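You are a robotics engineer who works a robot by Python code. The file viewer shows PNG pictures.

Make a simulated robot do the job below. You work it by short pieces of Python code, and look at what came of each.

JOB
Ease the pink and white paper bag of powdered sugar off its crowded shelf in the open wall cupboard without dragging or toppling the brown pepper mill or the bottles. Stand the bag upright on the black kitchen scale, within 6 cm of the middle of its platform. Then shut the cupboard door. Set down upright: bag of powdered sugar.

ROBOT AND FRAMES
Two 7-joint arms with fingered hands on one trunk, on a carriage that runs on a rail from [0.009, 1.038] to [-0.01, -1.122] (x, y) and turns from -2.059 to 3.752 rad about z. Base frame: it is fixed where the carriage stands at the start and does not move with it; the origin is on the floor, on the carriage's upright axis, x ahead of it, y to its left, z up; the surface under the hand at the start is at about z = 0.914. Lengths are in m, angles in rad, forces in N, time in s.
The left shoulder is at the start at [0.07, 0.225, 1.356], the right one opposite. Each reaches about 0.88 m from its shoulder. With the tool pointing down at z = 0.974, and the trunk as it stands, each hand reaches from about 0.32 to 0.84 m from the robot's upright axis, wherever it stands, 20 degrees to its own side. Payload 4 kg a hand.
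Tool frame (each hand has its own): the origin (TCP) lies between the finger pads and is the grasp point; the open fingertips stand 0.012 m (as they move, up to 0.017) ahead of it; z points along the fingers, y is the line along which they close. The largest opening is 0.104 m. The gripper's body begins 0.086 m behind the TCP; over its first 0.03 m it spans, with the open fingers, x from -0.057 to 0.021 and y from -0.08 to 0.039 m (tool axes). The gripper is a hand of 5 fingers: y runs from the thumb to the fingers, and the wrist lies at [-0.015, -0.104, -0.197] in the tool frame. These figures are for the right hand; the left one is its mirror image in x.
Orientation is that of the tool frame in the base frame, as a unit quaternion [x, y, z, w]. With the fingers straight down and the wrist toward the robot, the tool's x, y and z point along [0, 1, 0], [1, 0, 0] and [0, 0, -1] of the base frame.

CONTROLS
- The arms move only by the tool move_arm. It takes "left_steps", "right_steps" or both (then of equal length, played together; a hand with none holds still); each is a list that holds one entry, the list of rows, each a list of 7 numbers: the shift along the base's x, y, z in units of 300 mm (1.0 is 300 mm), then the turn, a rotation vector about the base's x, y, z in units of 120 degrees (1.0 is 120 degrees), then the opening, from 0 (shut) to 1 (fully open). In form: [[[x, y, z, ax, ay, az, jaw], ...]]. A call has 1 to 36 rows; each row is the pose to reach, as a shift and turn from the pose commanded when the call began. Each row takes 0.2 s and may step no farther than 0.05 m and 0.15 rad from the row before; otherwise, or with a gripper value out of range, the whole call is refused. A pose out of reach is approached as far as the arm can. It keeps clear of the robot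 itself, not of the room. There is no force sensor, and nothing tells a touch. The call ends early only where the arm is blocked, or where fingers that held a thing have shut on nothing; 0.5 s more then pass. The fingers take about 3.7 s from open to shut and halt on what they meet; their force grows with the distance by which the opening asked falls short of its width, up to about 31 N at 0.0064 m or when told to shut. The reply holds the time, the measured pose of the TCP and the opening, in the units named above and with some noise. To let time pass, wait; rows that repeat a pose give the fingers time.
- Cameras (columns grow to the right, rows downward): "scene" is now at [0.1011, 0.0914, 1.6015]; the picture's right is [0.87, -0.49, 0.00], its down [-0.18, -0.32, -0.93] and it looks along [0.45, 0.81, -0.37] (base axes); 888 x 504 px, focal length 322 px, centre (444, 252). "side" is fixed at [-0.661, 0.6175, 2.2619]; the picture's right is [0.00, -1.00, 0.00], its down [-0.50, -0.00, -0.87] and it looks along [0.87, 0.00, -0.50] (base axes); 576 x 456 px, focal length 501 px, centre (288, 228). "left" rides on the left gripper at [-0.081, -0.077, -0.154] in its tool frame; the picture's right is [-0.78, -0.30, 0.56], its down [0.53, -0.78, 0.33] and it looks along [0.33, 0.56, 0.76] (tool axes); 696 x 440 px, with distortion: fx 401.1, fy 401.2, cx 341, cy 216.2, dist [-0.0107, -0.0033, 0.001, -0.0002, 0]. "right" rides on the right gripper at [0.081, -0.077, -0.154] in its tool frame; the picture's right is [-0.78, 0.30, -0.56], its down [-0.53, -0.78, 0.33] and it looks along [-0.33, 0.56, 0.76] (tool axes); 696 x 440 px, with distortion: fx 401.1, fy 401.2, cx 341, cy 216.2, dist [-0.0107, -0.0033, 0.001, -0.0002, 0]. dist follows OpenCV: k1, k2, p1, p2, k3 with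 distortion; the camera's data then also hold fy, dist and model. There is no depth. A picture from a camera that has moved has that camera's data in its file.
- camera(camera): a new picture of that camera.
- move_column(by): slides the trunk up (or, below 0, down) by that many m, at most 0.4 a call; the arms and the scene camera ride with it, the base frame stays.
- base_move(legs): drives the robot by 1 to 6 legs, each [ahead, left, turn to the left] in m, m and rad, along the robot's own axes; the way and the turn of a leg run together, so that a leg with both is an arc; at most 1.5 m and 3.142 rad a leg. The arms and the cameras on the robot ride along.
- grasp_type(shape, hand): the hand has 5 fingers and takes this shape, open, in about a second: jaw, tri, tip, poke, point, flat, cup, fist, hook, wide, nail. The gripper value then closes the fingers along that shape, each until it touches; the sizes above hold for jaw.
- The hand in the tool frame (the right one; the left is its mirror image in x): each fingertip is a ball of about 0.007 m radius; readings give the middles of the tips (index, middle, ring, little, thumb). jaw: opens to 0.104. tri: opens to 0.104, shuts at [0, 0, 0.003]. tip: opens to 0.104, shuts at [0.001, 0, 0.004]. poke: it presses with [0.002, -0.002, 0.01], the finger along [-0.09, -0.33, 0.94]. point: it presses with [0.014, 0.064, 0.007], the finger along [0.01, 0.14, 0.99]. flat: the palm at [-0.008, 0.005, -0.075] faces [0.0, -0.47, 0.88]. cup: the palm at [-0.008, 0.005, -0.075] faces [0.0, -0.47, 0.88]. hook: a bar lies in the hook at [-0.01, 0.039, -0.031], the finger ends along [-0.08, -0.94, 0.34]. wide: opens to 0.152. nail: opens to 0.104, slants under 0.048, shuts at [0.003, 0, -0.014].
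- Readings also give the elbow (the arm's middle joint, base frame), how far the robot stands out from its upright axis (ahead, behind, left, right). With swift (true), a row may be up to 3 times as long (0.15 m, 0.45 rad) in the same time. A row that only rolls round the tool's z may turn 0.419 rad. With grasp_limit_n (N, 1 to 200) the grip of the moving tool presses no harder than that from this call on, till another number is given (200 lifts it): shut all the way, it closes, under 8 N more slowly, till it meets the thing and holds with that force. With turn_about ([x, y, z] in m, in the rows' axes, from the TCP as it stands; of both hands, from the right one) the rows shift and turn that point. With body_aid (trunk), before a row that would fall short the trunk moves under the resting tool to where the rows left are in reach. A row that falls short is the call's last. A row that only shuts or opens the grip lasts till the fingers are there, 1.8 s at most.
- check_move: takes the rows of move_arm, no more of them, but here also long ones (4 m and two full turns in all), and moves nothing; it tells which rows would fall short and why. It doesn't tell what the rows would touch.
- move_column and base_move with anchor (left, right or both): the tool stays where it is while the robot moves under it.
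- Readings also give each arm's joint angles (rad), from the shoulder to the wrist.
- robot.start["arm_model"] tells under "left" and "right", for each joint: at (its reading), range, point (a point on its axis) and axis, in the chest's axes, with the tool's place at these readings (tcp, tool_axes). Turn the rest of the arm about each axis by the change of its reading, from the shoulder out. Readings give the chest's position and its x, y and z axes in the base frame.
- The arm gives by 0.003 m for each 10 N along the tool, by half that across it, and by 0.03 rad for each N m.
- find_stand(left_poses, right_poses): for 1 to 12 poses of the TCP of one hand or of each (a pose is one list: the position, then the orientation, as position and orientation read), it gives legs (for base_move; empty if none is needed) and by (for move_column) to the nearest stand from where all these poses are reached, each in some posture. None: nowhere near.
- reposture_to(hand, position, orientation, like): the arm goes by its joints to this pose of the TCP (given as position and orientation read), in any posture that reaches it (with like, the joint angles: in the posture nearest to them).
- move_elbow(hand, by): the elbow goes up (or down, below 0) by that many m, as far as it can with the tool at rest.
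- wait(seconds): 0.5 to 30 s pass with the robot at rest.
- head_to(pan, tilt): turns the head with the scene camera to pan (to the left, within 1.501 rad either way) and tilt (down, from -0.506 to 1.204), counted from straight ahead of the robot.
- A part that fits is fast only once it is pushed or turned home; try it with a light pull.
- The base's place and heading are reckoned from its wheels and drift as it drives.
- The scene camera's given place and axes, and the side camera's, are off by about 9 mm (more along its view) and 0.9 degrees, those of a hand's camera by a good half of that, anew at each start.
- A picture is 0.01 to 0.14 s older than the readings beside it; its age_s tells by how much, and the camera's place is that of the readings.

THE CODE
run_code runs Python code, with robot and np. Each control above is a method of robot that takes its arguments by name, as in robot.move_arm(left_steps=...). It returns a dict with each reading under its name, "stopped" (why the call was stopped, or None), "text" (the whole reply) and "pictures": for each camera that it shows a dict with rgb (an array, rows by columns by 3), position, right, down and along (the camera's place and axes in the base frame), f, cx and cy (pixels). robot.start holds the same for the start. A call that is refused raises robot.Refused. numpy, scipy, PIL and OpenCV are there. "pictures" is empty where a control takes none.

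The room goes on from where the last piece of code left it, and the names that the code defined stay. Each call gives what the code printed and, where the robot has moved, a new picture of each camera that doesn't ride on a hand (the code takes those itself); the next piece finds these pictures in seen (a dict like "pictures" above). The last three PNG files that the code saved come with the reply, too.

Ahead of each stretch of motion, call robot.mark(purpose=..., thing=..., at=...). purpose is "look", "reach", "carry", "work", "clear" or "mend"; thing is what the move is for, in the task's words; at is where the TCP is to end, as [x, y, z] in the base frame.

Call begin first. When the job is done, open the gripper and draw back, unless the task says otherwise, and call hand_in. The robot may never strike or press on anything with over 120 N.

Request:
begin()

```text
The code runs in /workdir/runs/start0.
clock: 0.0
left_position: [0.3954, 0.5142, 0.9808]
left_orientation: [0.707, 0.707, 0.0, -0.001]
left_width: 0.1039
left_shape: jaw
left_fingertips: [[-0.0057, 0.0578, 0.0026], [0.0114, 0.0593, 0.004], [0.0275, 0.0598, 0.0001], [0.043, 0.0575, -0.0196], [0.0006, -0.0587, 0.0019]]
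left_joint angles: [-0.344, 0.628, 0.621, 1.904, 0.911, -1.244, -0.271]
left_elbow: [-0.0039, 0.4353, 1.0967]
right_position: [0.514, 0.0826, 1.1314]
right_orientation: [0.707, 0.707, 0.001, 0.0]
right_width: 0.1037
right_shape: jaw
right_fingertips: [[0.0057, 0.0579, 0.0034], [-0.0105, 0.0585, 0.0041], [-0.0277, 0.0592, 0.0001], [-0.0428, 0.0569, -0.0193], [-0.0005, -0.0595, 0.0016]]
right_joint angles: [1.464, 0.138, -1.546, 1.768, -2.318, 1.628, -1.543]
right_elbow: [0.4069, -0.2513, 1.319]
trunk travel left (down, up): [-0.851, 0.089]
robot x, y, heading: [0.0008, -0.0001, 0.001]
stands out: [0.59, 0.228, 1.259, 1.343]
chest position: [-0.0016, -0.0008, 1.3566]
chest axes: [[1.0, 0.0, 0.0], [0.0, 1.0, 0.0], [0.0, 0.0, 1.0]]
head pan, tilt: [1.061, 0.38]
at 0 s; pictures: scene, side
```

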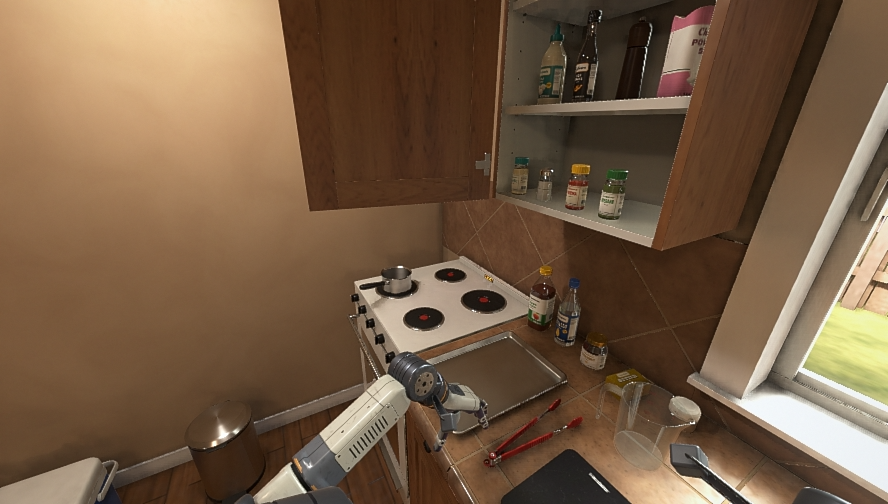

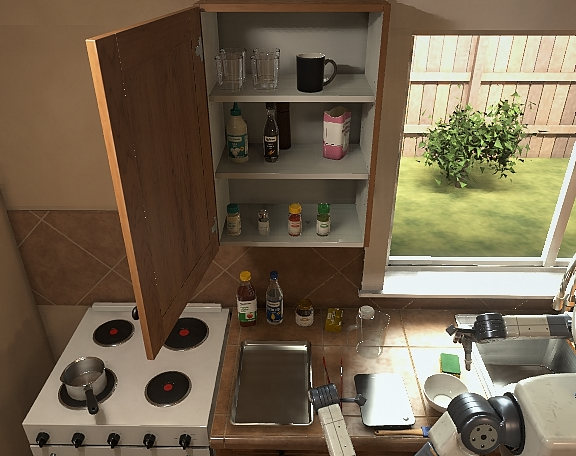

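```python
import cv2, json
from PIL import Image
from scipy.spatial.transform import Rotation as R
S=robot.start
print(S.keys())
print(json.dumps(S['arm_model'],default=lambda o:np.asarray(o).tolist()))
P0=S['pictures']
for k,p in P0.items():
    print(k,{a:b for a,b in p.items() if a!='rgb'})
def crop(p,x0,y0,x1,y1,s,name,grid=20):
    im=p['rgb'][y0:y1,x0:x1]
    im=cv2.resize(np.ascontiguousarray(im),None,fx=s,fy=s,interpolation=cv2.INTER_CUBIC)
    if grid:
        for x in range((x0//grid+1)*grid,x1,grid):
            X=int((x-x0+0.5)*s); cv2.line(im,(X,0),(X,8),(0,255,255),1); cv2.putText(im,str(x),(X-12,20),0,0.4,(0,255,255),1)
        for y in range((y0//grid+1)*grid,y1,grid):
            Y=int((y-y0+0.5)*s); cv2.line(im,(0,Y),(8,Y),(0,255,255),1); cv2.putText(im,str(y),(10,Y+4),0,0.4,(0,255,255),1)
    Image.fromarray(im).save(name)
crop(P0['scene'],470,0,790,260,4,'a.png')
crop(P0['side'],190,70,400,260,6,'b.png')
crop(P0['side'],220,260,500,456,5,'c.png')
```

```text
dict_keys(['stopped', 'text', 'clock', 'left_position', 'left_orientation', 'left_width', 'left_shape', 'left_fingertips', 'left_joint angles', 'left_elbow', 'right_position', 'right_orientation', 'right_width', 'right_shape', 'right_fingertips', 'right_joint angles', 'right_elbow', 'trunk travel left (down, up)', 'robot x, y, heading', 'stands out', 'chest position', 'chest axes', 'head pan, tilt', 'pictures', 'arm_model'])
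{"left": {"at": [-0.34366, 0.62745, 0.62064, 1.90381, 0.91071, -1.24512, -0.27035], "range": [[-1.15192, 2.96706], [-0.40143, 2.56563], [-2.56563, 2.56563], [0.03491, 2.51327], [-2.86234, 2.86234], [-2.00713, 2.00713], [-3.00197, 3.00197]], "point": [[0.07, 0.155, 0.0], [0.07, 0.225, 0.0], [0.0422, 0.2849, -0.0777], [-0.0051, 0.434, -0.2582], [0.0899, 0.4741, -0.2422], [0.2904, 0.5292, -0.1782], [0.3235, 0.5292, -0.2221]], "axis": [[0.0, -1.0, 0.0], [0.9416, 0.0, -0.3368], [0.2727, -0.5871, 0.7622], [0.3867, -0.6585, -0.6456], [-0.9217, -0.253, -0.294], [0.2132, -0.9637, 0.1609], [-0.6018, 0.0002, 0.7986]], "slides": [false, false, false, false, false, false, false], "tcp": [0.3949, 0.5141, -0.3755], "tool_axes": [[0.0001, 1.0, -0.0002], [1.0, -0.0001, 0.0], [0.0, -0.0002, -1.0]]}, "right": {"at": [1.46451, 0.13771, -1.54723, 1.76732, -2.31797, 1.62787, -1.54339], "range": [[-1.15192, 2.96706], [-0.40143, 2.56563], [-2.56563, 2.56563], [0.03491, 2.51327], [-2.86234, 2.86234], [-2.00713, 2.00713], [-3.00197, 3.00197]], "point": [[0.07, -0.155, 0.0], [0.07, -0.225, 0.0], [0.1704, -0.239, -0.0107], [0.4076, -0.2518, -0.0355], [0.4218, -0.1485, -0.0346], [0.4096, 0.0687, -0.0282], [0.4427, 0.0687, -0.0721]], "axis": [[0.0, -1.0, 0.0], [-0.1061, 0.0, -0.9944], [0.985, -0.1372, -0.1051], [0.1028, -0.0234, 0.9944], [-0.056, 0.998, 0.0293], [-0.7984, -0.0272, -0.6015], [0.6017, 0.0, -0.7987]], "slides": [false, false, false, false, false, false, false], "tcp": [0.514, 0.0837, -0.2255], "tool_axes": [[0.0001, 1.0, 0.0001], [1.0, -0.0001, -0.0002], [-0.0002, 0.0001, -1.0]]}}
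scene {'position': array([0.1011, 0.0914, 1.6015]), 'right': array([ 0.873 , -0.4877,  0.    ]), 'down': array([-0.1809, -0.3237, -0.9287]), 'along': array([ 0.453 ,  0.8108, -0.3708]), 'f': 321.8, 'cx': 444.0, 'cy': 252.0, 'age_s': 0.104}
right {'position': array([0.4369, 0.1643, 1.2842]), 'right': array([ 0.2967, -0.7754,  0.5574]), 'down': array([-0.7761, -0.5359, -0.3324]), 'along': array([ 0.5565, -0.334 , -0.7608]), 'f': 401.1, 'cx': 341.0, 'cy': 216.2, 'fy': 401.2, 'dist': array([-0.0107, -0.0033,  0.001 , -0.0002,  0.    ]), 'model': 'radial', 'age_s': 0.105}
left {'position': array([0.3177, 0.4334, 1.1351]), 'right': array([-0.2958, -0.7766, -0.5561]), 'down': array([-0.777 ,  0.5343, -0.3329]), 'along': array([ 0.5557,  0.3336, -0.7615]), 'f': 401.1, 'cx': 341.0, 'cy': 216.2, 'fy': 401.2, 'dist': array([-0.0107, -0.0033,  0.001 , -0.0002,  0.    ]), 'model': 'radial', 'age_s': 0.086}
side {'position': array([-0.661 ,  0.6175,  2.2619]), 'right': array([ 0.0041, -1.    ,  0.    ]), 'down': array([-0.5004, -0.0021, -0.8658]), 'along': array([ 0.8658,  0.0036, -0.5005]), 'f': 501.4, 'cx': 288.0, 'cy': 228.0, 'age_s': 0.099}
at 0 s; pictures: a.png, b.png, c.png
```

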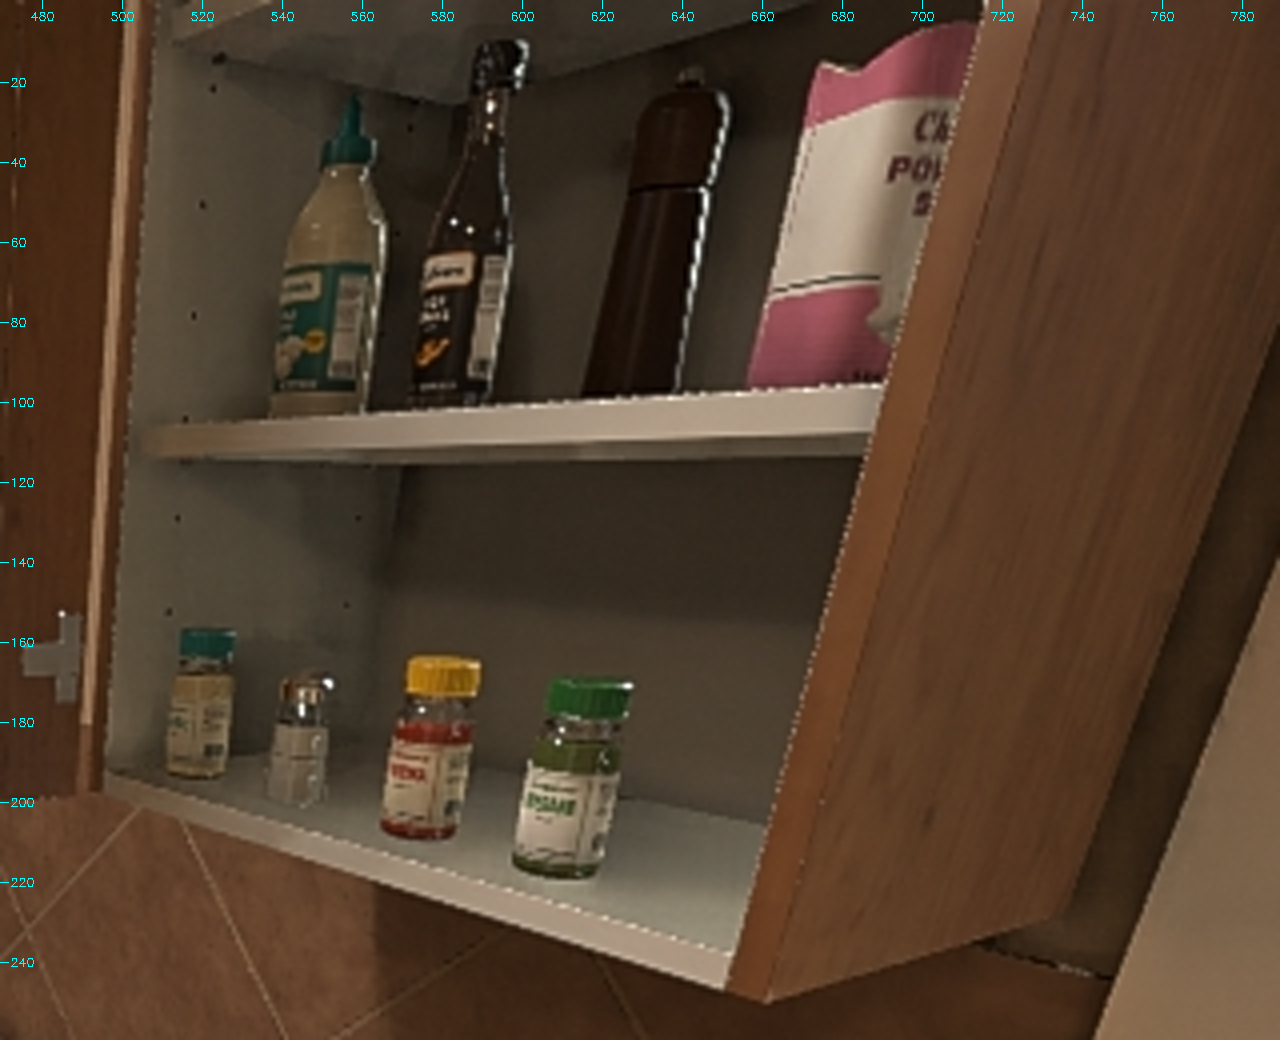

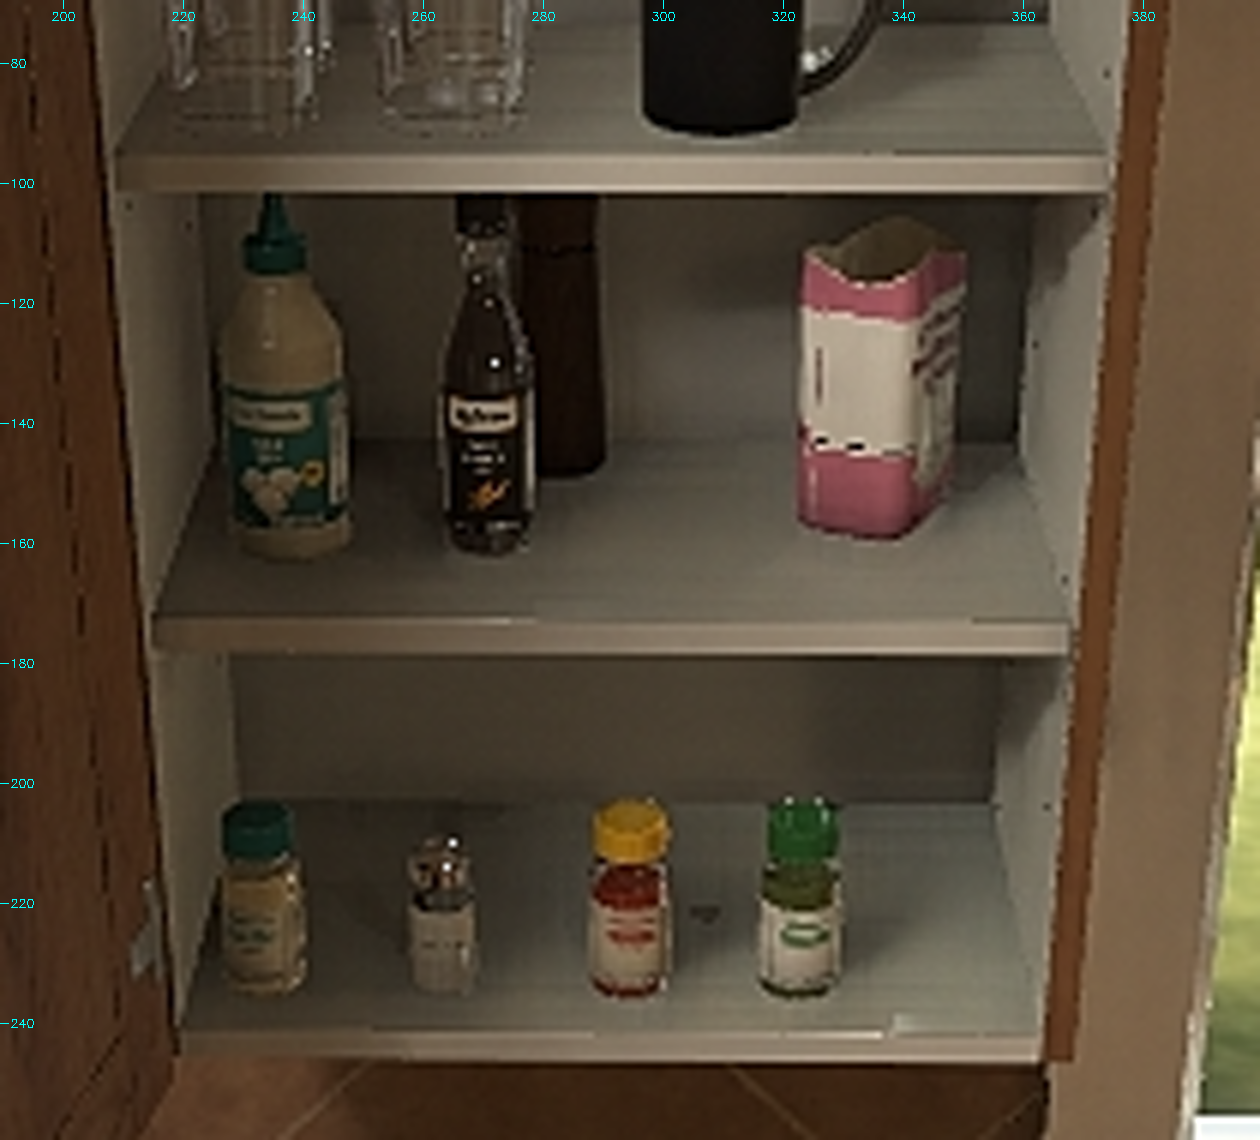

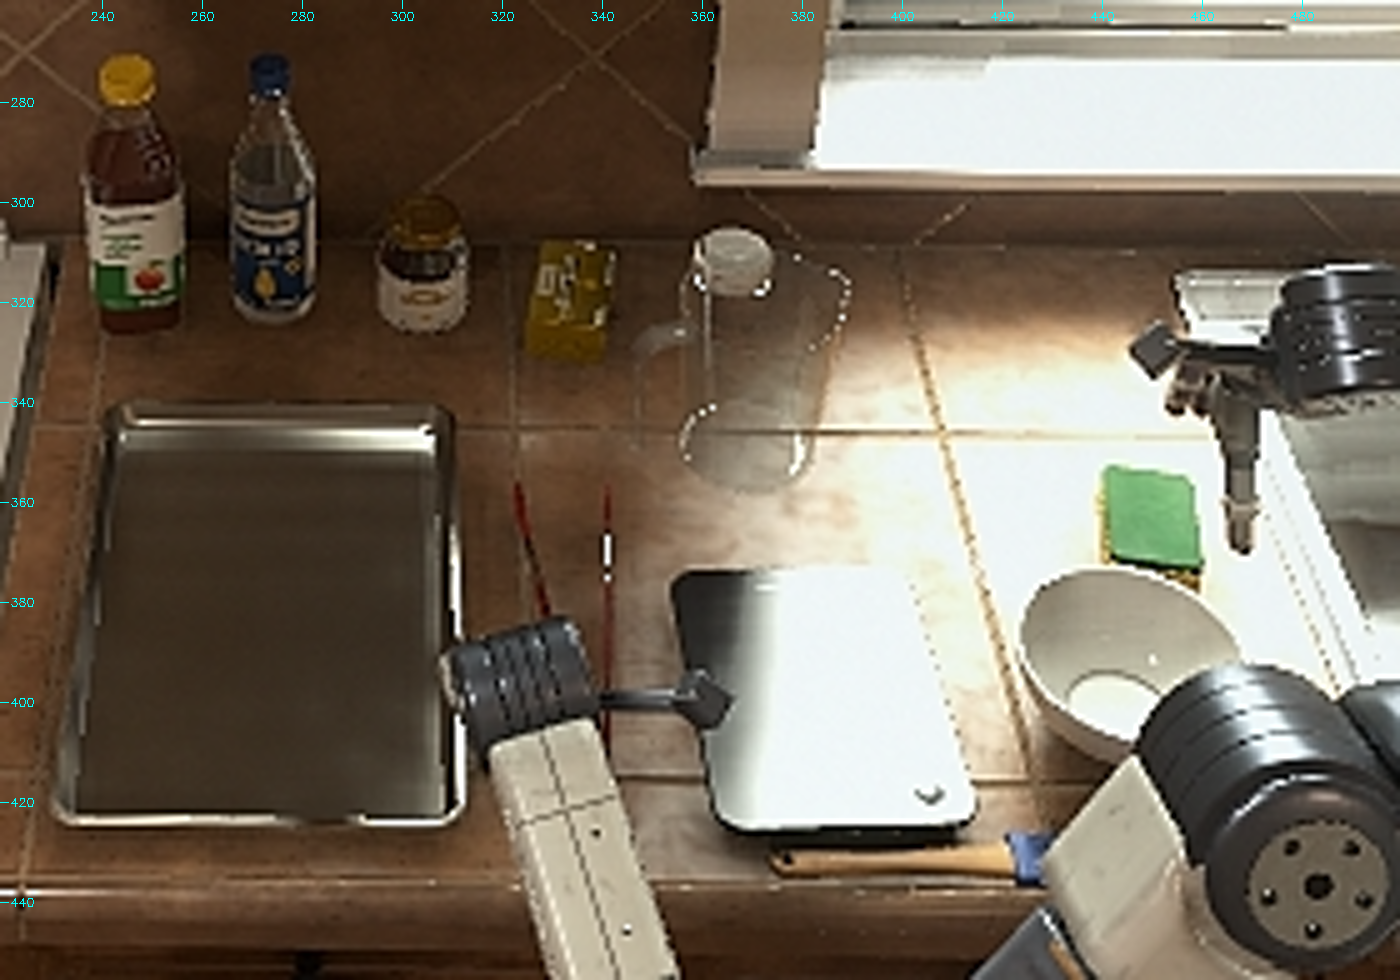

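```python
crop(P0['left'],0,0,696,440,2,'a.png',50)
crop(P0['right'],0,0,696,440,2,'b.png',50)
crop(P0['scene'],380,250,888,504,3,'c.png',20)
def ray(p,u,v):
    if 'dist' in p:
        K=np.array([[p['f'],0,p['cx']],[0,p['fy'],p['cy']],[0,0,1]])
        x,y=cv2.undistortPoints(np.array([[[u,v]]],float),K,np.array(p['dist']))[0,0]
    else:
        x,y=(u-p['cx'])/p['f'],(v-p['cy'])/p['f']
    d=np.array(p['along'])+x*np.array(p['right'])+y*np.array(p['down'])
    return np.array(p['position']),d/np.linalg.norm(d)
def tri(*obs):
    A=np.zeros((3,3));b=np.zeros(3);rs=[ray(*o) for o in obs]
    for o,d in rs:
        M=np.eye(3)-np.outer(d,d);A+=M;b+=M@o
    X=np.linalg.solve(A,b)
    return X.round(4),[round(float(np.linalg.norm(np.cross(X-o,d))),4) for o,d in rs]
def hit(p,u,v,ax,val):
    o,d=ray(p,u,v);return (o+d*(val-o[ax])/d[ax]).round(4)
def proj(p,X):
    X=np.atleast_2d(X)-p['position']
    c=np.stack([X@p['right'],X@p['down'],X@p['along']],1)
    if 'dist' in p:
        K=np.array([[p['f'],0,p['cx']],[0,p['fy'],p['cy']],[0,0,1]])
        return cv2.projectPoints(c,np.zeros(3),np.zeros(3),K,np.array(p['dist']))[0][:,0]
    return np.stack([p['cx']+p['f']*c[:,0]/c[:,2],p['cy']+p['f']*c[:,1]/c[:,2]],1)
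sc,sd=P0['scene'],P0['side']
pairs={'bottom shelf L top':((495.5,192),(219,241.5)),'bottom shelf R top':((652,238),(363,242)),'bottom R out low':((661,249.5),(368.5,246)),
'mid shelf L top':((505,105.5),(215,172.5)),'yellow cap':((580.5,165),(294.5,205.5)),'green cap':((617,170.5),(323,205)),'teal cap':((521,157.5),(232,205)),
'juice cap':((545.5,268),(245,273.5)),'blue cap':((575,280),(273.5,272.5)),'scale far L corner':((570,447.5),(353.5,373.5)),'tong L':((559,399),(323,356)),'tong R':((581,418),(341,356)),
'door low free':((309,211),(152,359)),'bag front R top':((674,15),(343,112)),'bag front R pink/white':((671,31),(342,122.5)),'bag front R white/pink':((662,74),(341,145))}
for k,(a,b) in pairs.items(): print(k,tri((sc,*a),(sd,*b)))
```

```text
bottom shelf L top (array([0.7004, 0.8449, 1.4181]), [0.0058, 0.0058])
bottom shelf R top (array([0.7023, 0.386 , 1.4148]), [0.0073, 0.0073])
bottom R out low (array([0.7035, 0.367 , 1.3988]), [0.0075, 0.0075])
mid shelf L top (array([0.7142, 0.8434, 1.6516]), [0.0058, 0.0058])
yellow cap (array([0.7562, 0.6055, 1.5179]), [0.0072, 0.0072])
green cap (array([0.7605, 0.5152, 1.5165]), [0.0085, 0.0085])
teal cap (array([0.7534, 0.8044, 1.5194]), [0.0083, 0.0083])
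juice cap (array([0.8899, 0.788 , 1.1551]), [0.0095, 0.0095])
blue cap (array([0.9063, 0.6805, 1.1511]), [0.0074, 0.0074])
scale far L corner (array([0.5912, 0.3928, 0.9454]), [0.008, 0.008])
tong L (array([0.6691, 0.4955, 0.9514]), [0.0077, 0.0077])
tong R (array([0.6722, 0.4302, 0.9491]), [0.0074, 0.0074])
door low free (array([0.1941, 0.9382, 1.4048]), [0.0075, 0.0075])
bag front R top (array([0.794 , 0.4754, 1.7979]), [0.0237, 0.0237])
bag front R pink/white (array([0.7897, 0.4747, 1.7701]), [0.02, 0.02])
bag front R white/pink (array([0.7858, 0.4727, 1.7011]), [0.0187, 0.0187])
at 0 s; pictures: a.png, b.png, c.png
```

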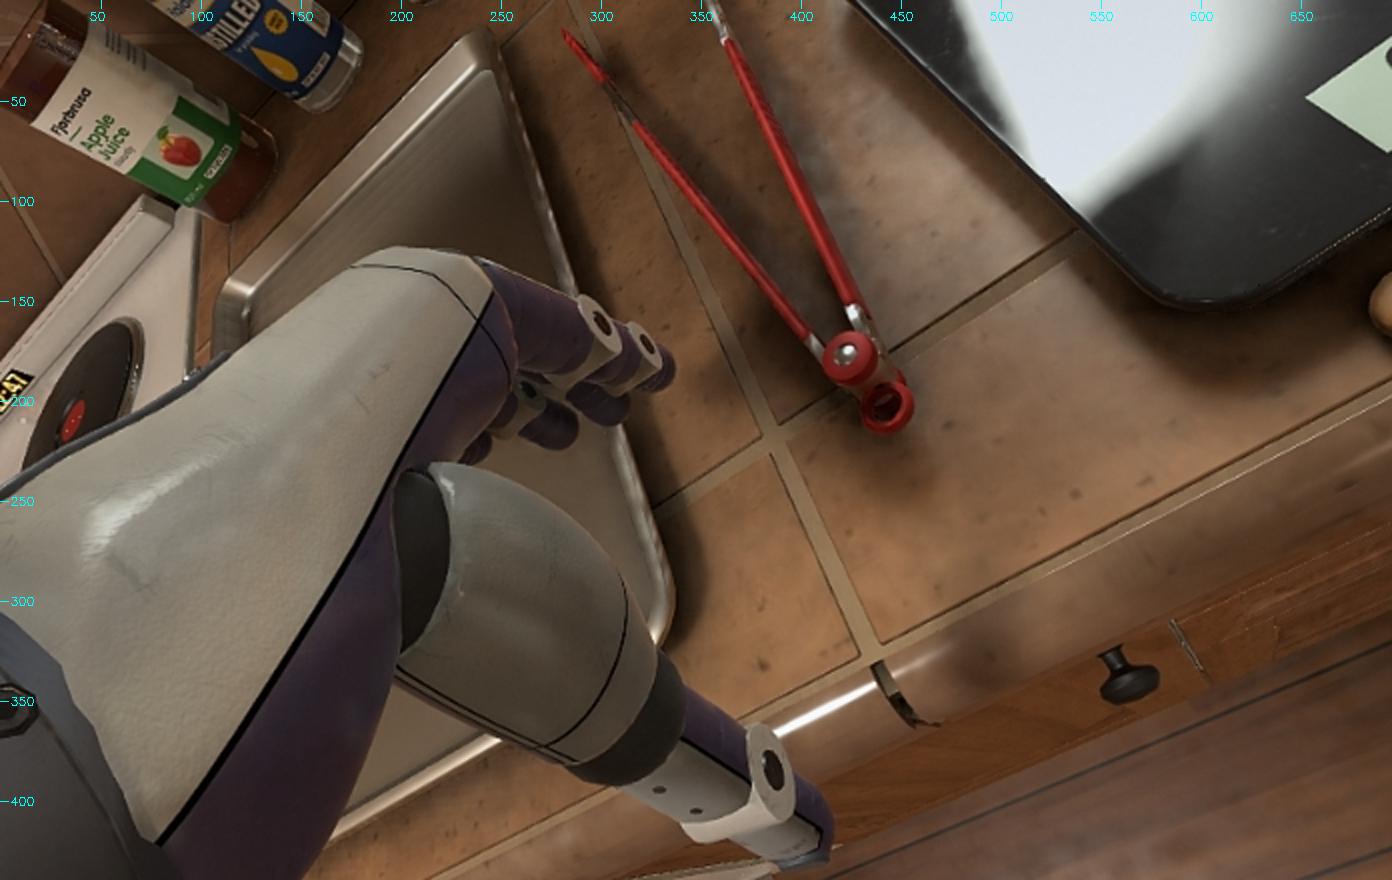

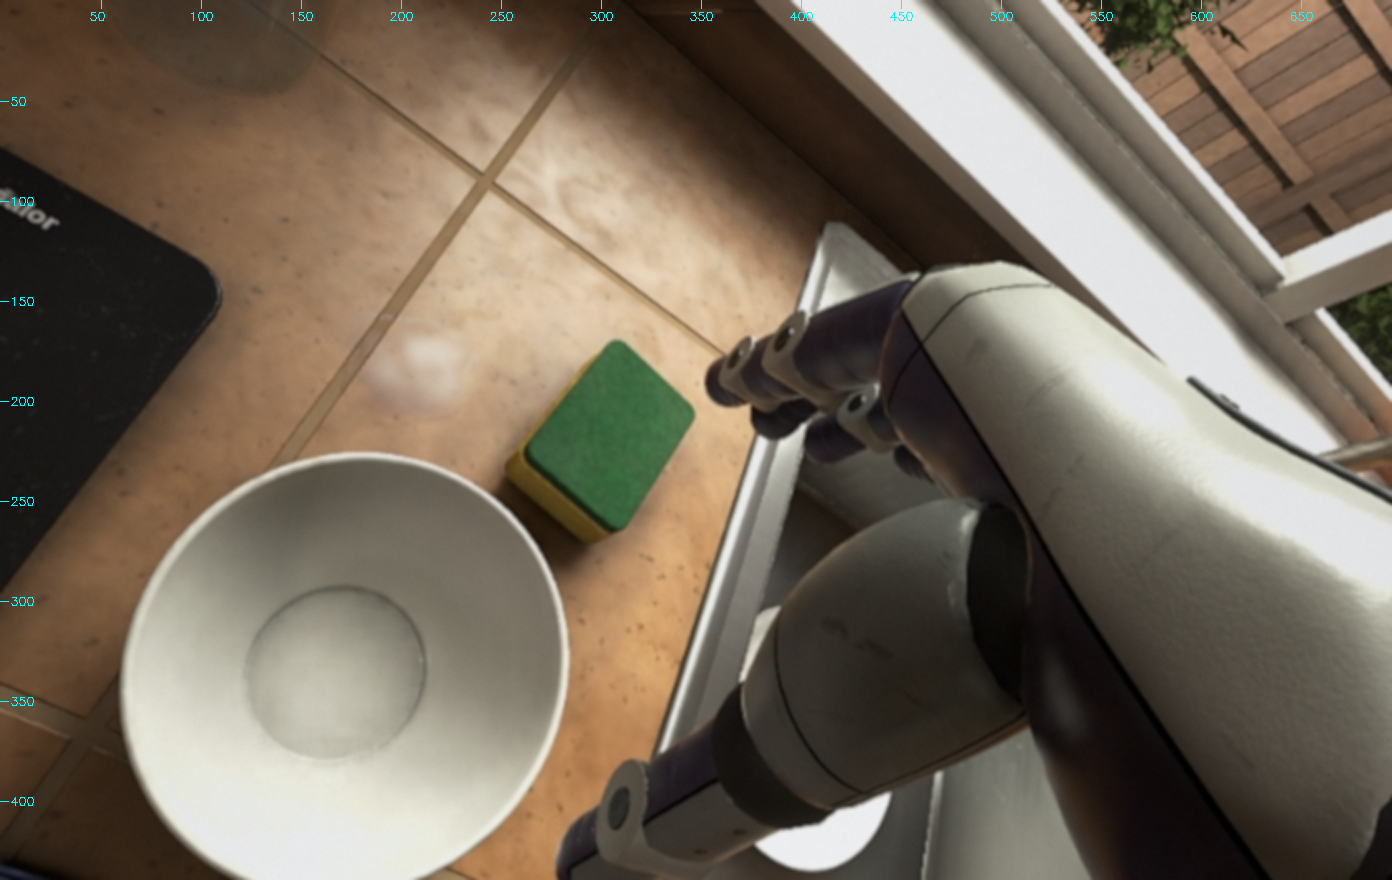

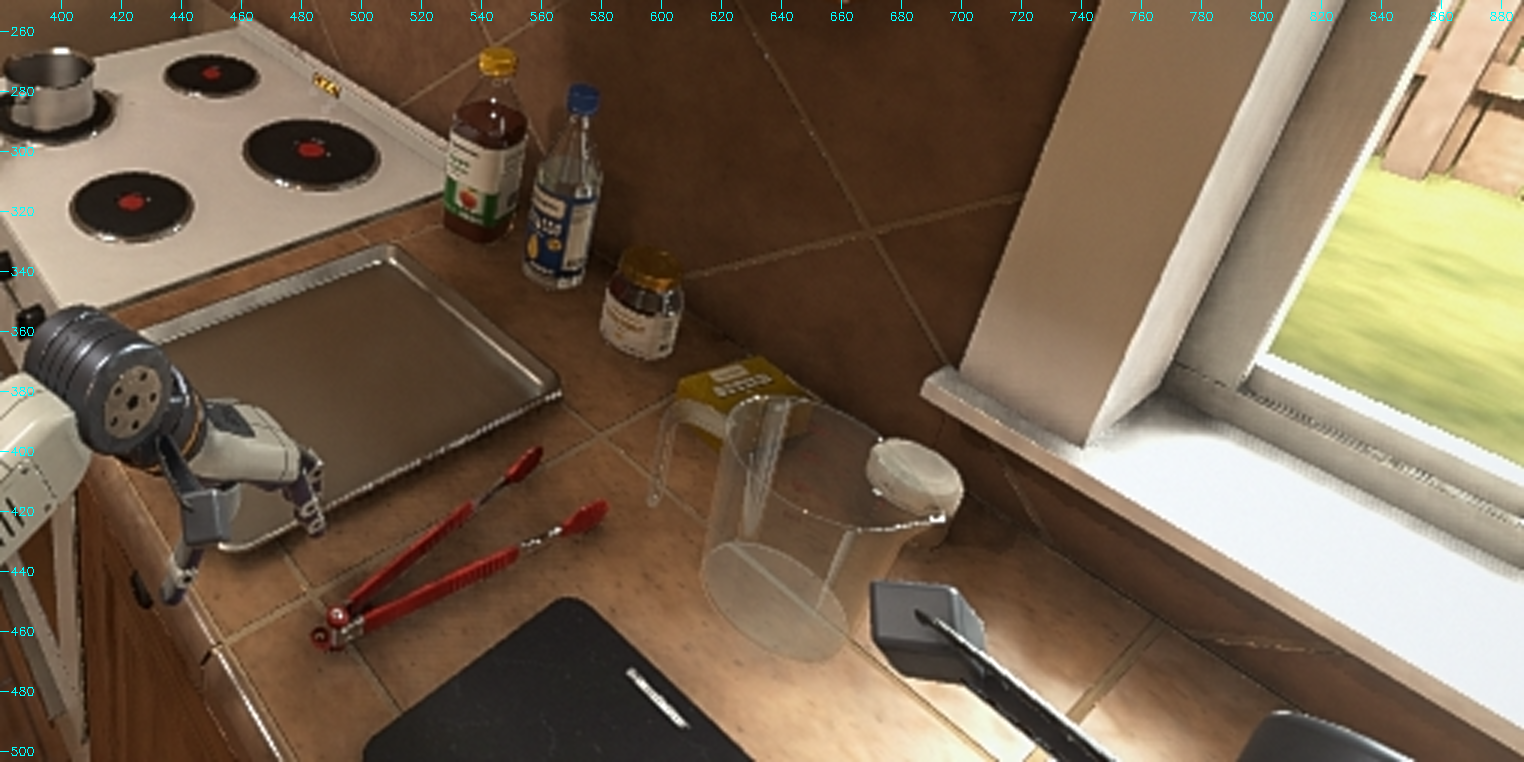

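```python
def avg(cam,n=6):
    ps=[robot.camera(camera=cam)['pictures'][cam] for i in range(n)]
    p=dict(ps[-1]); p['rgb']=np.mean([q['rgb'].astype(float) for q in ps],0).round().astype(np.uint8)
    for k in ['position','right','down','along']: p[k]=np.mean([q[k] for q in ps],0)
    return p
sc=avg('scene',4);sd=avg('side',4)
print({a:b for a,b in sc.items() if a!='rgb'})
def tiles(items,name,r=14,s=12,cols=4,gam=0.7):
    ts=[]
    for p,u,v in items:
        u=int(round(u));v=int(round(v))
        im=cv2.copyMakeBorder(p['rgb'],r,r,r,r,cv2.BORDER_CONSTANT)[v:v+2*r+1,u:u+2*r+1]
        im=(255*(im/255.)**gam).astype(np.uint8)
        im=cv2.resize(im,None,fx=s,fy=s,interpolation=cv2.INTER_CUBIC)
        c=int((r+.5)*s)
        for k in range(-r//5*5,r+1,5):
            cv2.line(im,(c+k*s,0),(c+k*s,8),(0,255,255),1);cv2.line(im,(0,c+k*s),(8,c+k*s),(0,255,255),1)
        cv2.drawMarker(im,(c,c),(0,255,0),cv2.MARKER_CROSS,10,1)
        cv2.putText(im,f'{u},{v}',(12,26),0,0.5,(0,255,255),1)
        cv2.rectangle(im,(0,0),(im.shape[1]-1,im.shape[0]-1),(0,0,0),1)
        ts.append(im)
    while len(ts)%cols: ts.append(np.zeros_like(ts[0]))
    Image.fromarray(np.vstack([np.hstack(ts[i:i+cols]) for i in range(0,len(ts),cols)])).save(name)
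def tipsW(r,h):
    return np.array(r[h+'_position'])+R.from_quat(r[h+'_orientation']).apply(r[h+'_fingertips'])
print(proj(sc,tipsW(S,'left')),proj(sd,tipsW(S,'right')),proj(P0['left'],tipsW(S,'left')),proj(P0['right'],tipsW(S,'right')))
tiles([(sc,483,449),(sc,579,395),(sd,322,345),(sd,408,346),(sd,425,415),(sc,437,447),(sd,467,367),(sc,485,424),(sc,423,317),(sd,168,387),(sc,483,299),(sd,186,331),(sc,450,274),(sd,113,330),(sc,492,454),(sc,452,464)],'a.png')
crop(sd,70,0,240,370,4,'b.png')
crop(sd,310,95,385,185,14,'c.png',5)
```

```text
{'position': array([0.1011, 0.0914, 1.6015]), 'right': array([ 0.873 , -0.4877,  0.    ]), 'down': array([-0.1809, -0.3237, -0.9287]), 'along': array([ 0.453 ,  0.8108, -0.3708]), 'f': 321.8, 'cx': 444.0, 'cy': 252.0, 'age_s': 0.104}
[[489.9001236  419.88105515]
 [485.92882569 414.52487053]
 [482.11835884 408.17361041]
 [477.87228363 397.6060284 ]
 [443.61386991 440.32805831]] [[452.03579236 340.32065474]
 [456.92509838 340.37404592]
 [462.36097464 339.32077403]
 [468.30424745 335.30916807]
 [464.89365558 366.63063028]] [[320.7499799  192.68719628]
 [298.57895401 208.3425362 ]
 [273.23353651 220.46819462]
 [228.99009514 227.0461524 ]
 [386.92608895 422.60971304]] [[362.88454401 193.95806331]
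 [384.20467334 209.61522159]
 [411.24762195 222.6206479 ]
 [454.94461965 229.35440037]
 [296.6332502  427.70195132]]
at 0 s; pictures: a.png, b.png, c.png
```

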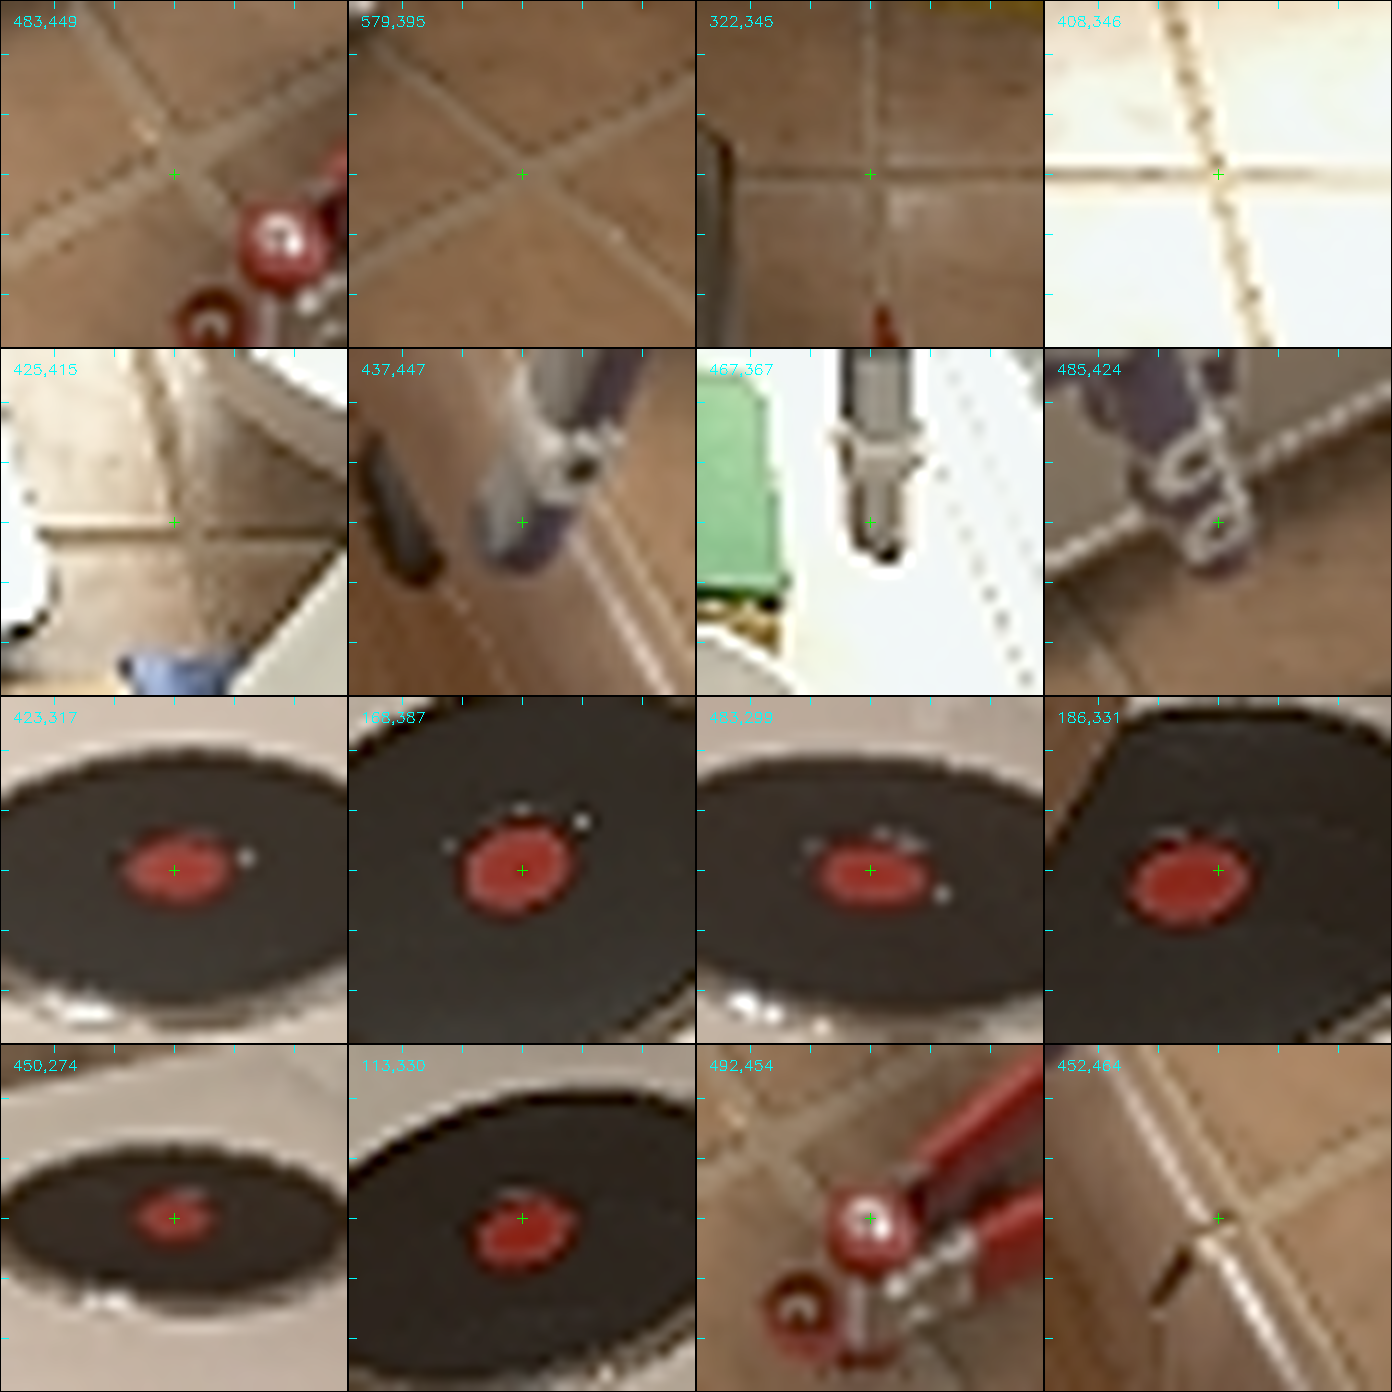

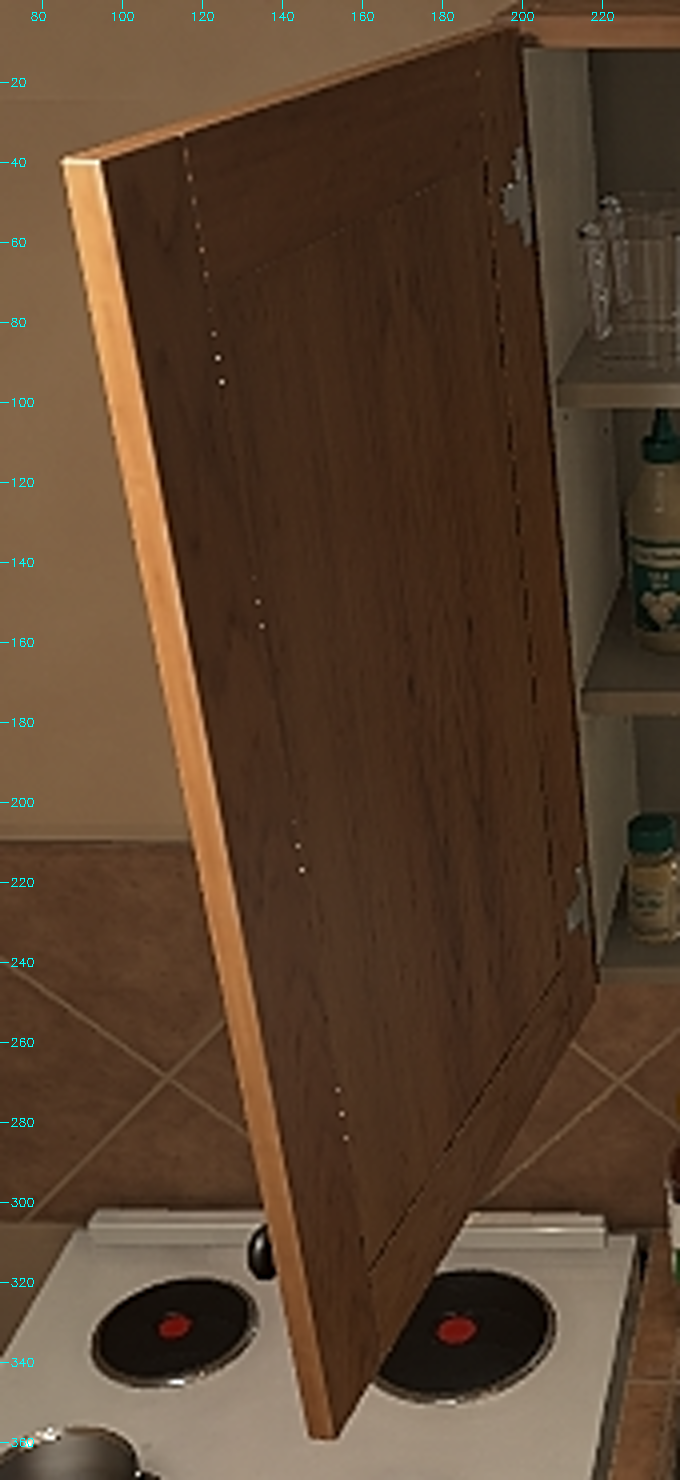

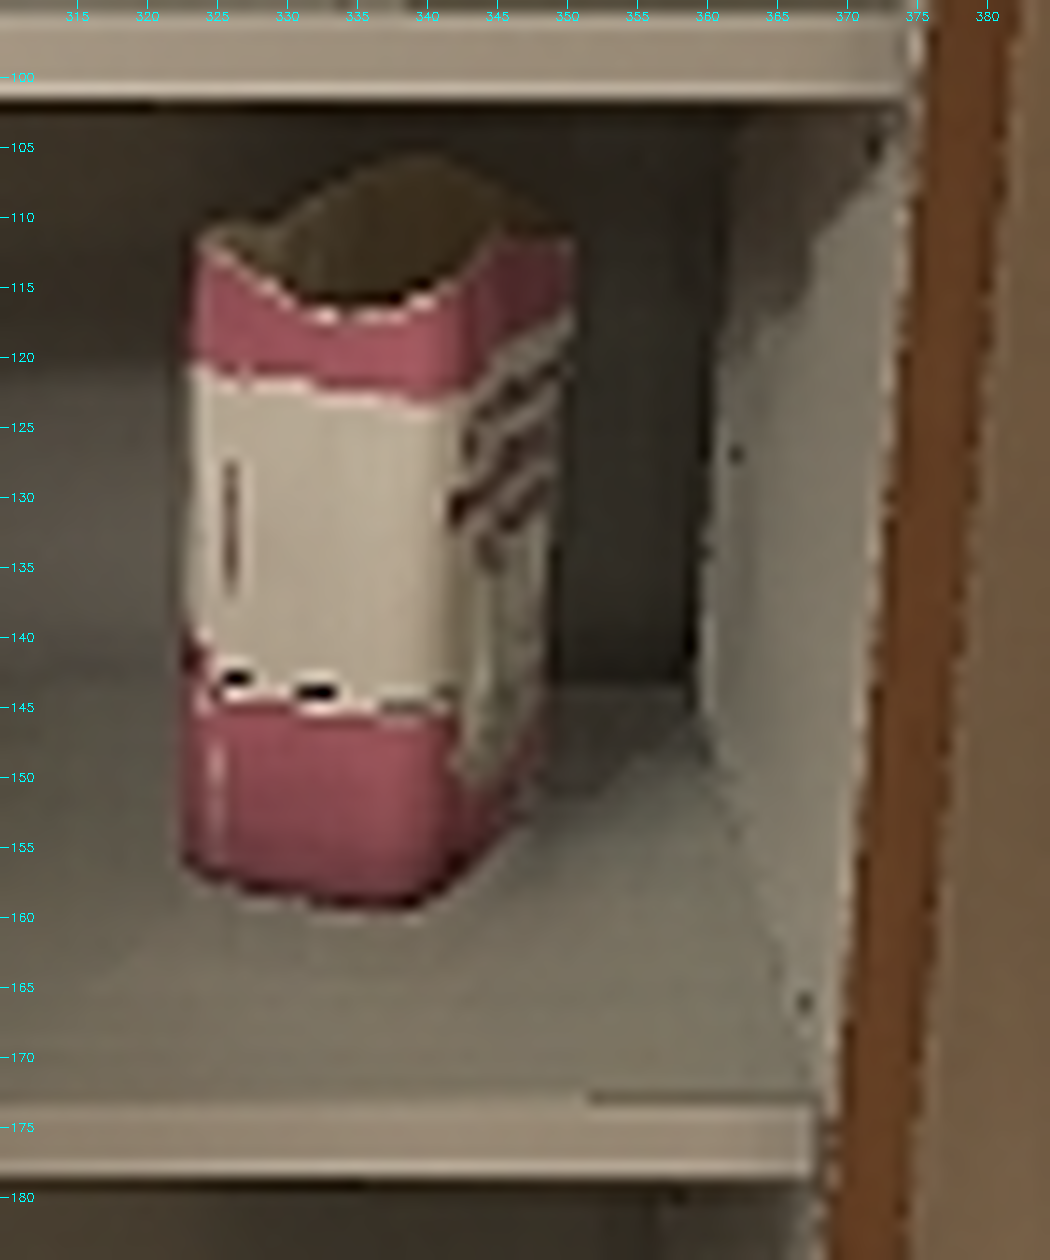

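```python
from scipy.optimize import least_squares
def corr(p,c):
    q=dict(p);M=np.stack([p['right'],p['down'],p['along']],1)
    U,_,Vt=np.linalg.svd(M);M=U@Vt
    M2=M@R.from_rotvec(c[:3]).as_matrix()
    q['position']=np.array(p['position'])+M@c[3:6];q['right'],q['down'],q['along']=M2.T
    if 'dist' not in p: q['cx']=p['cx']-.5;q['cy']=p['cy']-.5
    return q
views={'sc':('scene',sc),'sd':('side',sd),'l0':('left',P0['left']),'r0':('right',P0['right'])}
tl,tr=tipsW(S,'left'),tipsW(S,'right')
par0=dict(yaw=-0.0088,xf=0.70,yl=0.845,yr=0.386,zb=1.39,t=0.018,zm=1.64,zu=1.88,xs=0.715,xb=0.97,tx=0.42,ty=0.49,ts=0.305,zc=0.914,zs=0.93,dx=0.19,dy=0.94,zt=2.15,dzb=1.39)
free0={'yc':[0.756,0.605,1.51],'gc':[0.76,0.515,1.51],'tc':[0.753,0.804,1.51],'jc':[0.89,0.788,1.15],'bc':[0.906,0.68,1.15],'h1':[0.5,1.0,0.93],'h2':[0.8,1.0,0.93],'h3':[0.8,1.3,0.93],'tp':[0.42,0.46,0.94],'tl':[0.67,0.495,0.94]}
def model(q,f):
    Rz=R.from_euler('z',q['yaw']).as_matrix();W=lambda *a:Rz@np.array(a)
    m=dict(f)
    m['bL']=W(q['xf'],q['yl'],q['zb']+q['t']);m['bR']=W(q['xf'],q['yr'],q['zb']+q['t']);m['bRl']=W(q['xf'],q['yr'],q['zb']);m['bRo']=W(q['xf'],q['yr']-q['t'],q['zb'])
    m['mL']=W(q['xs'],q['yl'],q['zm']);m['mR']=W(q['xs'],q['yr'],q['zm']);m['mRl']=W(q['xs'],q['yr'],q['zm']-q['t'])
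    m['uL']=W(q['xs'],q['yl'],q['zu']);m['uR']=W(q['xs'],q['yr'],q['zu']);m['uRl']=W(q['xs'],q['yr'],q['zu']-q['t'])
    m['mRb']=W(q['xb'],q['yr'],q['zm']);m['bRb']=W(q['xb'],q['yr'],q['zb']+q['t']);m['uLb']=W(q['xb'],q['yl'],q['zu']-q['t']);m['mLbl']=W(q['xb'],q['yl'],q['zm']-q['t'])
    m['A']=W(q['tx'],q['ty'],q['zc']);m['B']=W(q['tx']+q['ts'],q['ty'],q['zc']);m['C']=W(q['tx']+q['ts'],q['ty']-q['ts'],q['zc']);m['D']=W(q['tx'],q['ty']-q['ts'],q['zc'])
    m['dlo']=W(q['dx'],q['dy'],q['dzb']);m['dhi']=W(q['dx'],q['dy'],q['zt'])
    m['lth']=tl[4];m['lix']=tl[0];m['rth']=tr[4];m['rix']=tr[0];m['lmi']=tl[1];m['rmi']=tr[1]
    return m
obs=[('sc','bL',495.5,192,1),('sd','bL',219,241.5,1),('sc','bR',652.5,238.5,1),('sd','bR',363.3,242,1),('sc','bRl',650.5,246.5,1),('sd','bRl',363,246.3,1),('sc','bRo',661,250,1),('sd','bRo',368.5,246.3,1),
('sc','mL',505,105.5,1.5),('sd','mL',215,172.5,1),('sd','mR',368,173.3,.7),('sd','mRl',367.6,178.6,.7),('sd','uL',209,94.5,1),('sd','uR',374.3,95.2,1),('sd','uRl',374,101.5,1),('sd','mRb',359.3,143.3,1),('sd','bRb',355.3,203.3,1),('sc','uLb',585,25.5,2),('sc','mLbl',570,116,1.5),
('sc','A',483.1,447.8,.7),('l0','A',385,217,1),('sc','B',579.5,394.8,.5),('sd','B',322.6,345.4,.5),('sd','C',408.1,346,.5),('r0','C',242.5,90,1),('sd','D',426.3,416,.5),('r0','D',42,366,1.5),
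('sc','dlo',309,211,1),('sd','dlo',153.5,359,1),('sd','dhi',94.5,39.5,1),
('sc','lth',436.7,448,1.5),('sc','lix',484.5,426,1.5),('sd','rth',467.7,368,1),('sd','rix',454.5,340,1.5),('l0','lix',326,186,3),('l0','lmi',303,201,3),('r0','rix',364,191,3),('r0','rmi',386,207,3),
('sc','yc',580.5,165,1),('sd','yc',294.5,205.5,1),('sc','gc',617,170.5,1),('sd','gc',323,205,1),('sc','tc',521.5,157.5,1),('sd','tc',232,205.3,1),('sc','jc',545.5,268,1),('sd','jc',245,273.7,1),('sc','bc',574,280.5,1),('sd','bc',273.5,273,1),
('sc','h1',423.3,317,.4),('sd','h1',167.6,386.8,.4),('sc','h2',483.2,299.5,.4),('sd','h2',183.6,332,.4),('sc','h3',450.1,273.9,.4),('sd','h3',113.1,331.1,.4),('l0','h2',36,210,2),('sc','tp',492,454.2,.7),('l0','tp',423.5,177,1),('sc','tl',559,399,1),('sd','tl',323,356,1),('l0','tl',281.5,15,1.5)]
cams=['scene','side','left','right']
def solve(verbose=True):
    pk=list(par0);fk=list(free0)
    x0=np.r_[np.zeros(24),[par0[k] for k in pk],np.ravel([free0[k] for k in fk])]
    def un(x):
        return {c:x[6*i:6*i+6] for i,c in enumerate(cams)},dict(zip(pk,x[24:24+len(pk)])),dict(zip(fk,x[24+len(pk):].reshape(-1,3)))
    def res(x):
        C,q,f=un(x);m=model(q,f);V={k:corr(p,C[c]) for k,(c,p) in views.items()};r=[]
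        for v,n,u,w,s in obs: r+=list((proj(V[v],m[n])[0]-[u,w])/s)
        for c in cams:
            k=1 if c in('scene','side') else .6
            r+=list(C[c][:3]/(0.011*k))+list(C[c][3:]/(np.array([.006,.006,.01])*k))
        r+=[(q['zc']-0.914)/0.003,(q['yaw']+0.0088)/0.005,(f['h1'][2]-f['h2'][2])/.001,(f['h1'][2]-f['h3'][2])/.001,(q['dzb']-q['zb']-0.002)/.002]
        return np.array(r)
    o=least_squares(res,x0,loss='soft_l1',x_scale=0.01);C,q,f=un(o.x)
    if verbose:
        print(o.cost);print({c:v.round(4) for c,v in C.items()});print({k:round(float(v),4) for k,v in q.items()});print({k:v.round(3) for k,v in f.items()})
        r=res(o.x)
        print([(ob[0],ob[1],(r[2*i:2*i+2]*ob[4]).round(1)) for i,ob in enumerate(obs) if np.abs(r[2*i:2*i+2]).max()>1.3])
    return C,q,f
C,Q,F=solve()
V={k:corr(p,C[c]) for k,(c,p) in views.items()}
for uv in [(322.5,156.5),(325,158),(339,159.7),(341,158.7),(347.5,152.5)]: print(uv,hit(V['sd'],*uv,2,Q['zm']))
print('soy',hit(V['sd'],271,158,2,Q['zm']),'mill',hit(V['sd'],283,146,2,Q['zm']))
for z in (0.93,0.94):
  print(z,[hit(V['sd'],*uv,2,z) for uv in [(353,373.7),(401,372.5),(416,425),(362.5,425.5)]],hit(V['r0'],116,141,2,z),hit(V['sc'],569.5,446,2,z),hit(V['l0'],597,162,2,z))
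```

```text
10.01848377930343
{'scene': array([ 0.0005,  0.0086, -0.0061,  0.0047, -0.0113,  0.0057]), 'side': array([ 0.0035, -0.0062,  0.0007,  0.0006,  0.0011, -0.0046]), 'left': array([-0.0001, -0.0002,  0.0053, -0.002 ,  0.0041, -0.0021]), 'right': array([ 0.0001, -0.0007,  0.0058, -0.0007,  0.0008,  0.0019])}
{'yaw': -0.0094, 'xf': 0.7092, 'yl': 0.8586, 'yr': 0.3957, 'zb': 1.4025, 't': 0.0177, 'zm': 1.6533, 'zu': 1.889, 'xs': 0.7235, 'xb': 0.9815, 'tx': 0.4482, 'ty': 0.5075, 'ts': 0.3245, 'zc': 0.9161, 'zs': 0.1319, 'dx': 0.1968, 'dy': 0.9466, 'zt': 2.1216, 'dzb': 1.4041}
{'yc': array([0.768, 0.61 , 1.522]), 'gc': array([0.77 , 0.519, 1.521]), 'tc': array([0.77 , 0.812, 1.522]), 'jc': array([0.915, 0.799, 1.151]), 'bc': array([0.927, 0.69 , 1.148]), 'h1': array([0.567, 1.05 , 0.918]), 'h2': array([0.847, 1.047, 0.918]), 'h3': array([0.851, 1.329, 0.918]), 'tp': array([0.444, 0.464, 0.944]), 'tl': array([0.696, 0.505, 0.939])}
[]
(322.5, 156.5) [0.8616 0.5195 1.6533]
(325, 158) [0.8487 0.5121 1.6533]
(339, 159.7) [0.8343 0.4682 1.6533]
(341, 158.7) [0.8427 0.4611 1.6533]
(347.5, 152.5) [0.8968 0.4352 1.6533]
soy [0.8487 0.6862 1.6533] mill [0.9573 0.6494 1.6533]
0.93 [array([0.6193, 0.4016, 0.93  ]), array([0.6259, 0.2308, 0.93  ]), array([0.4039, 0.2249, 0.93  ]), array([0.401 , 0.3943, 0.93  ])] [0.6247 0.2354 0.93  ] [0.619  0.4025 0.93  ] [0.4041 0.3911 0.93  ]
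0.94 [array([0.6097, 0.4033, 0.94  ]), array([0.6162, 0.2337, 0.94  ]), array([0.3959, 0.2278, 0.94  ]), array([0.393, 0.396, 0.94 ])] [0.6194 0.2334 0.94  ] [0.6115 0.398  0.94  ] [0.3997 0.3933 0.94  ]
at 0 s; pictures: none, as the robot has not moved
```

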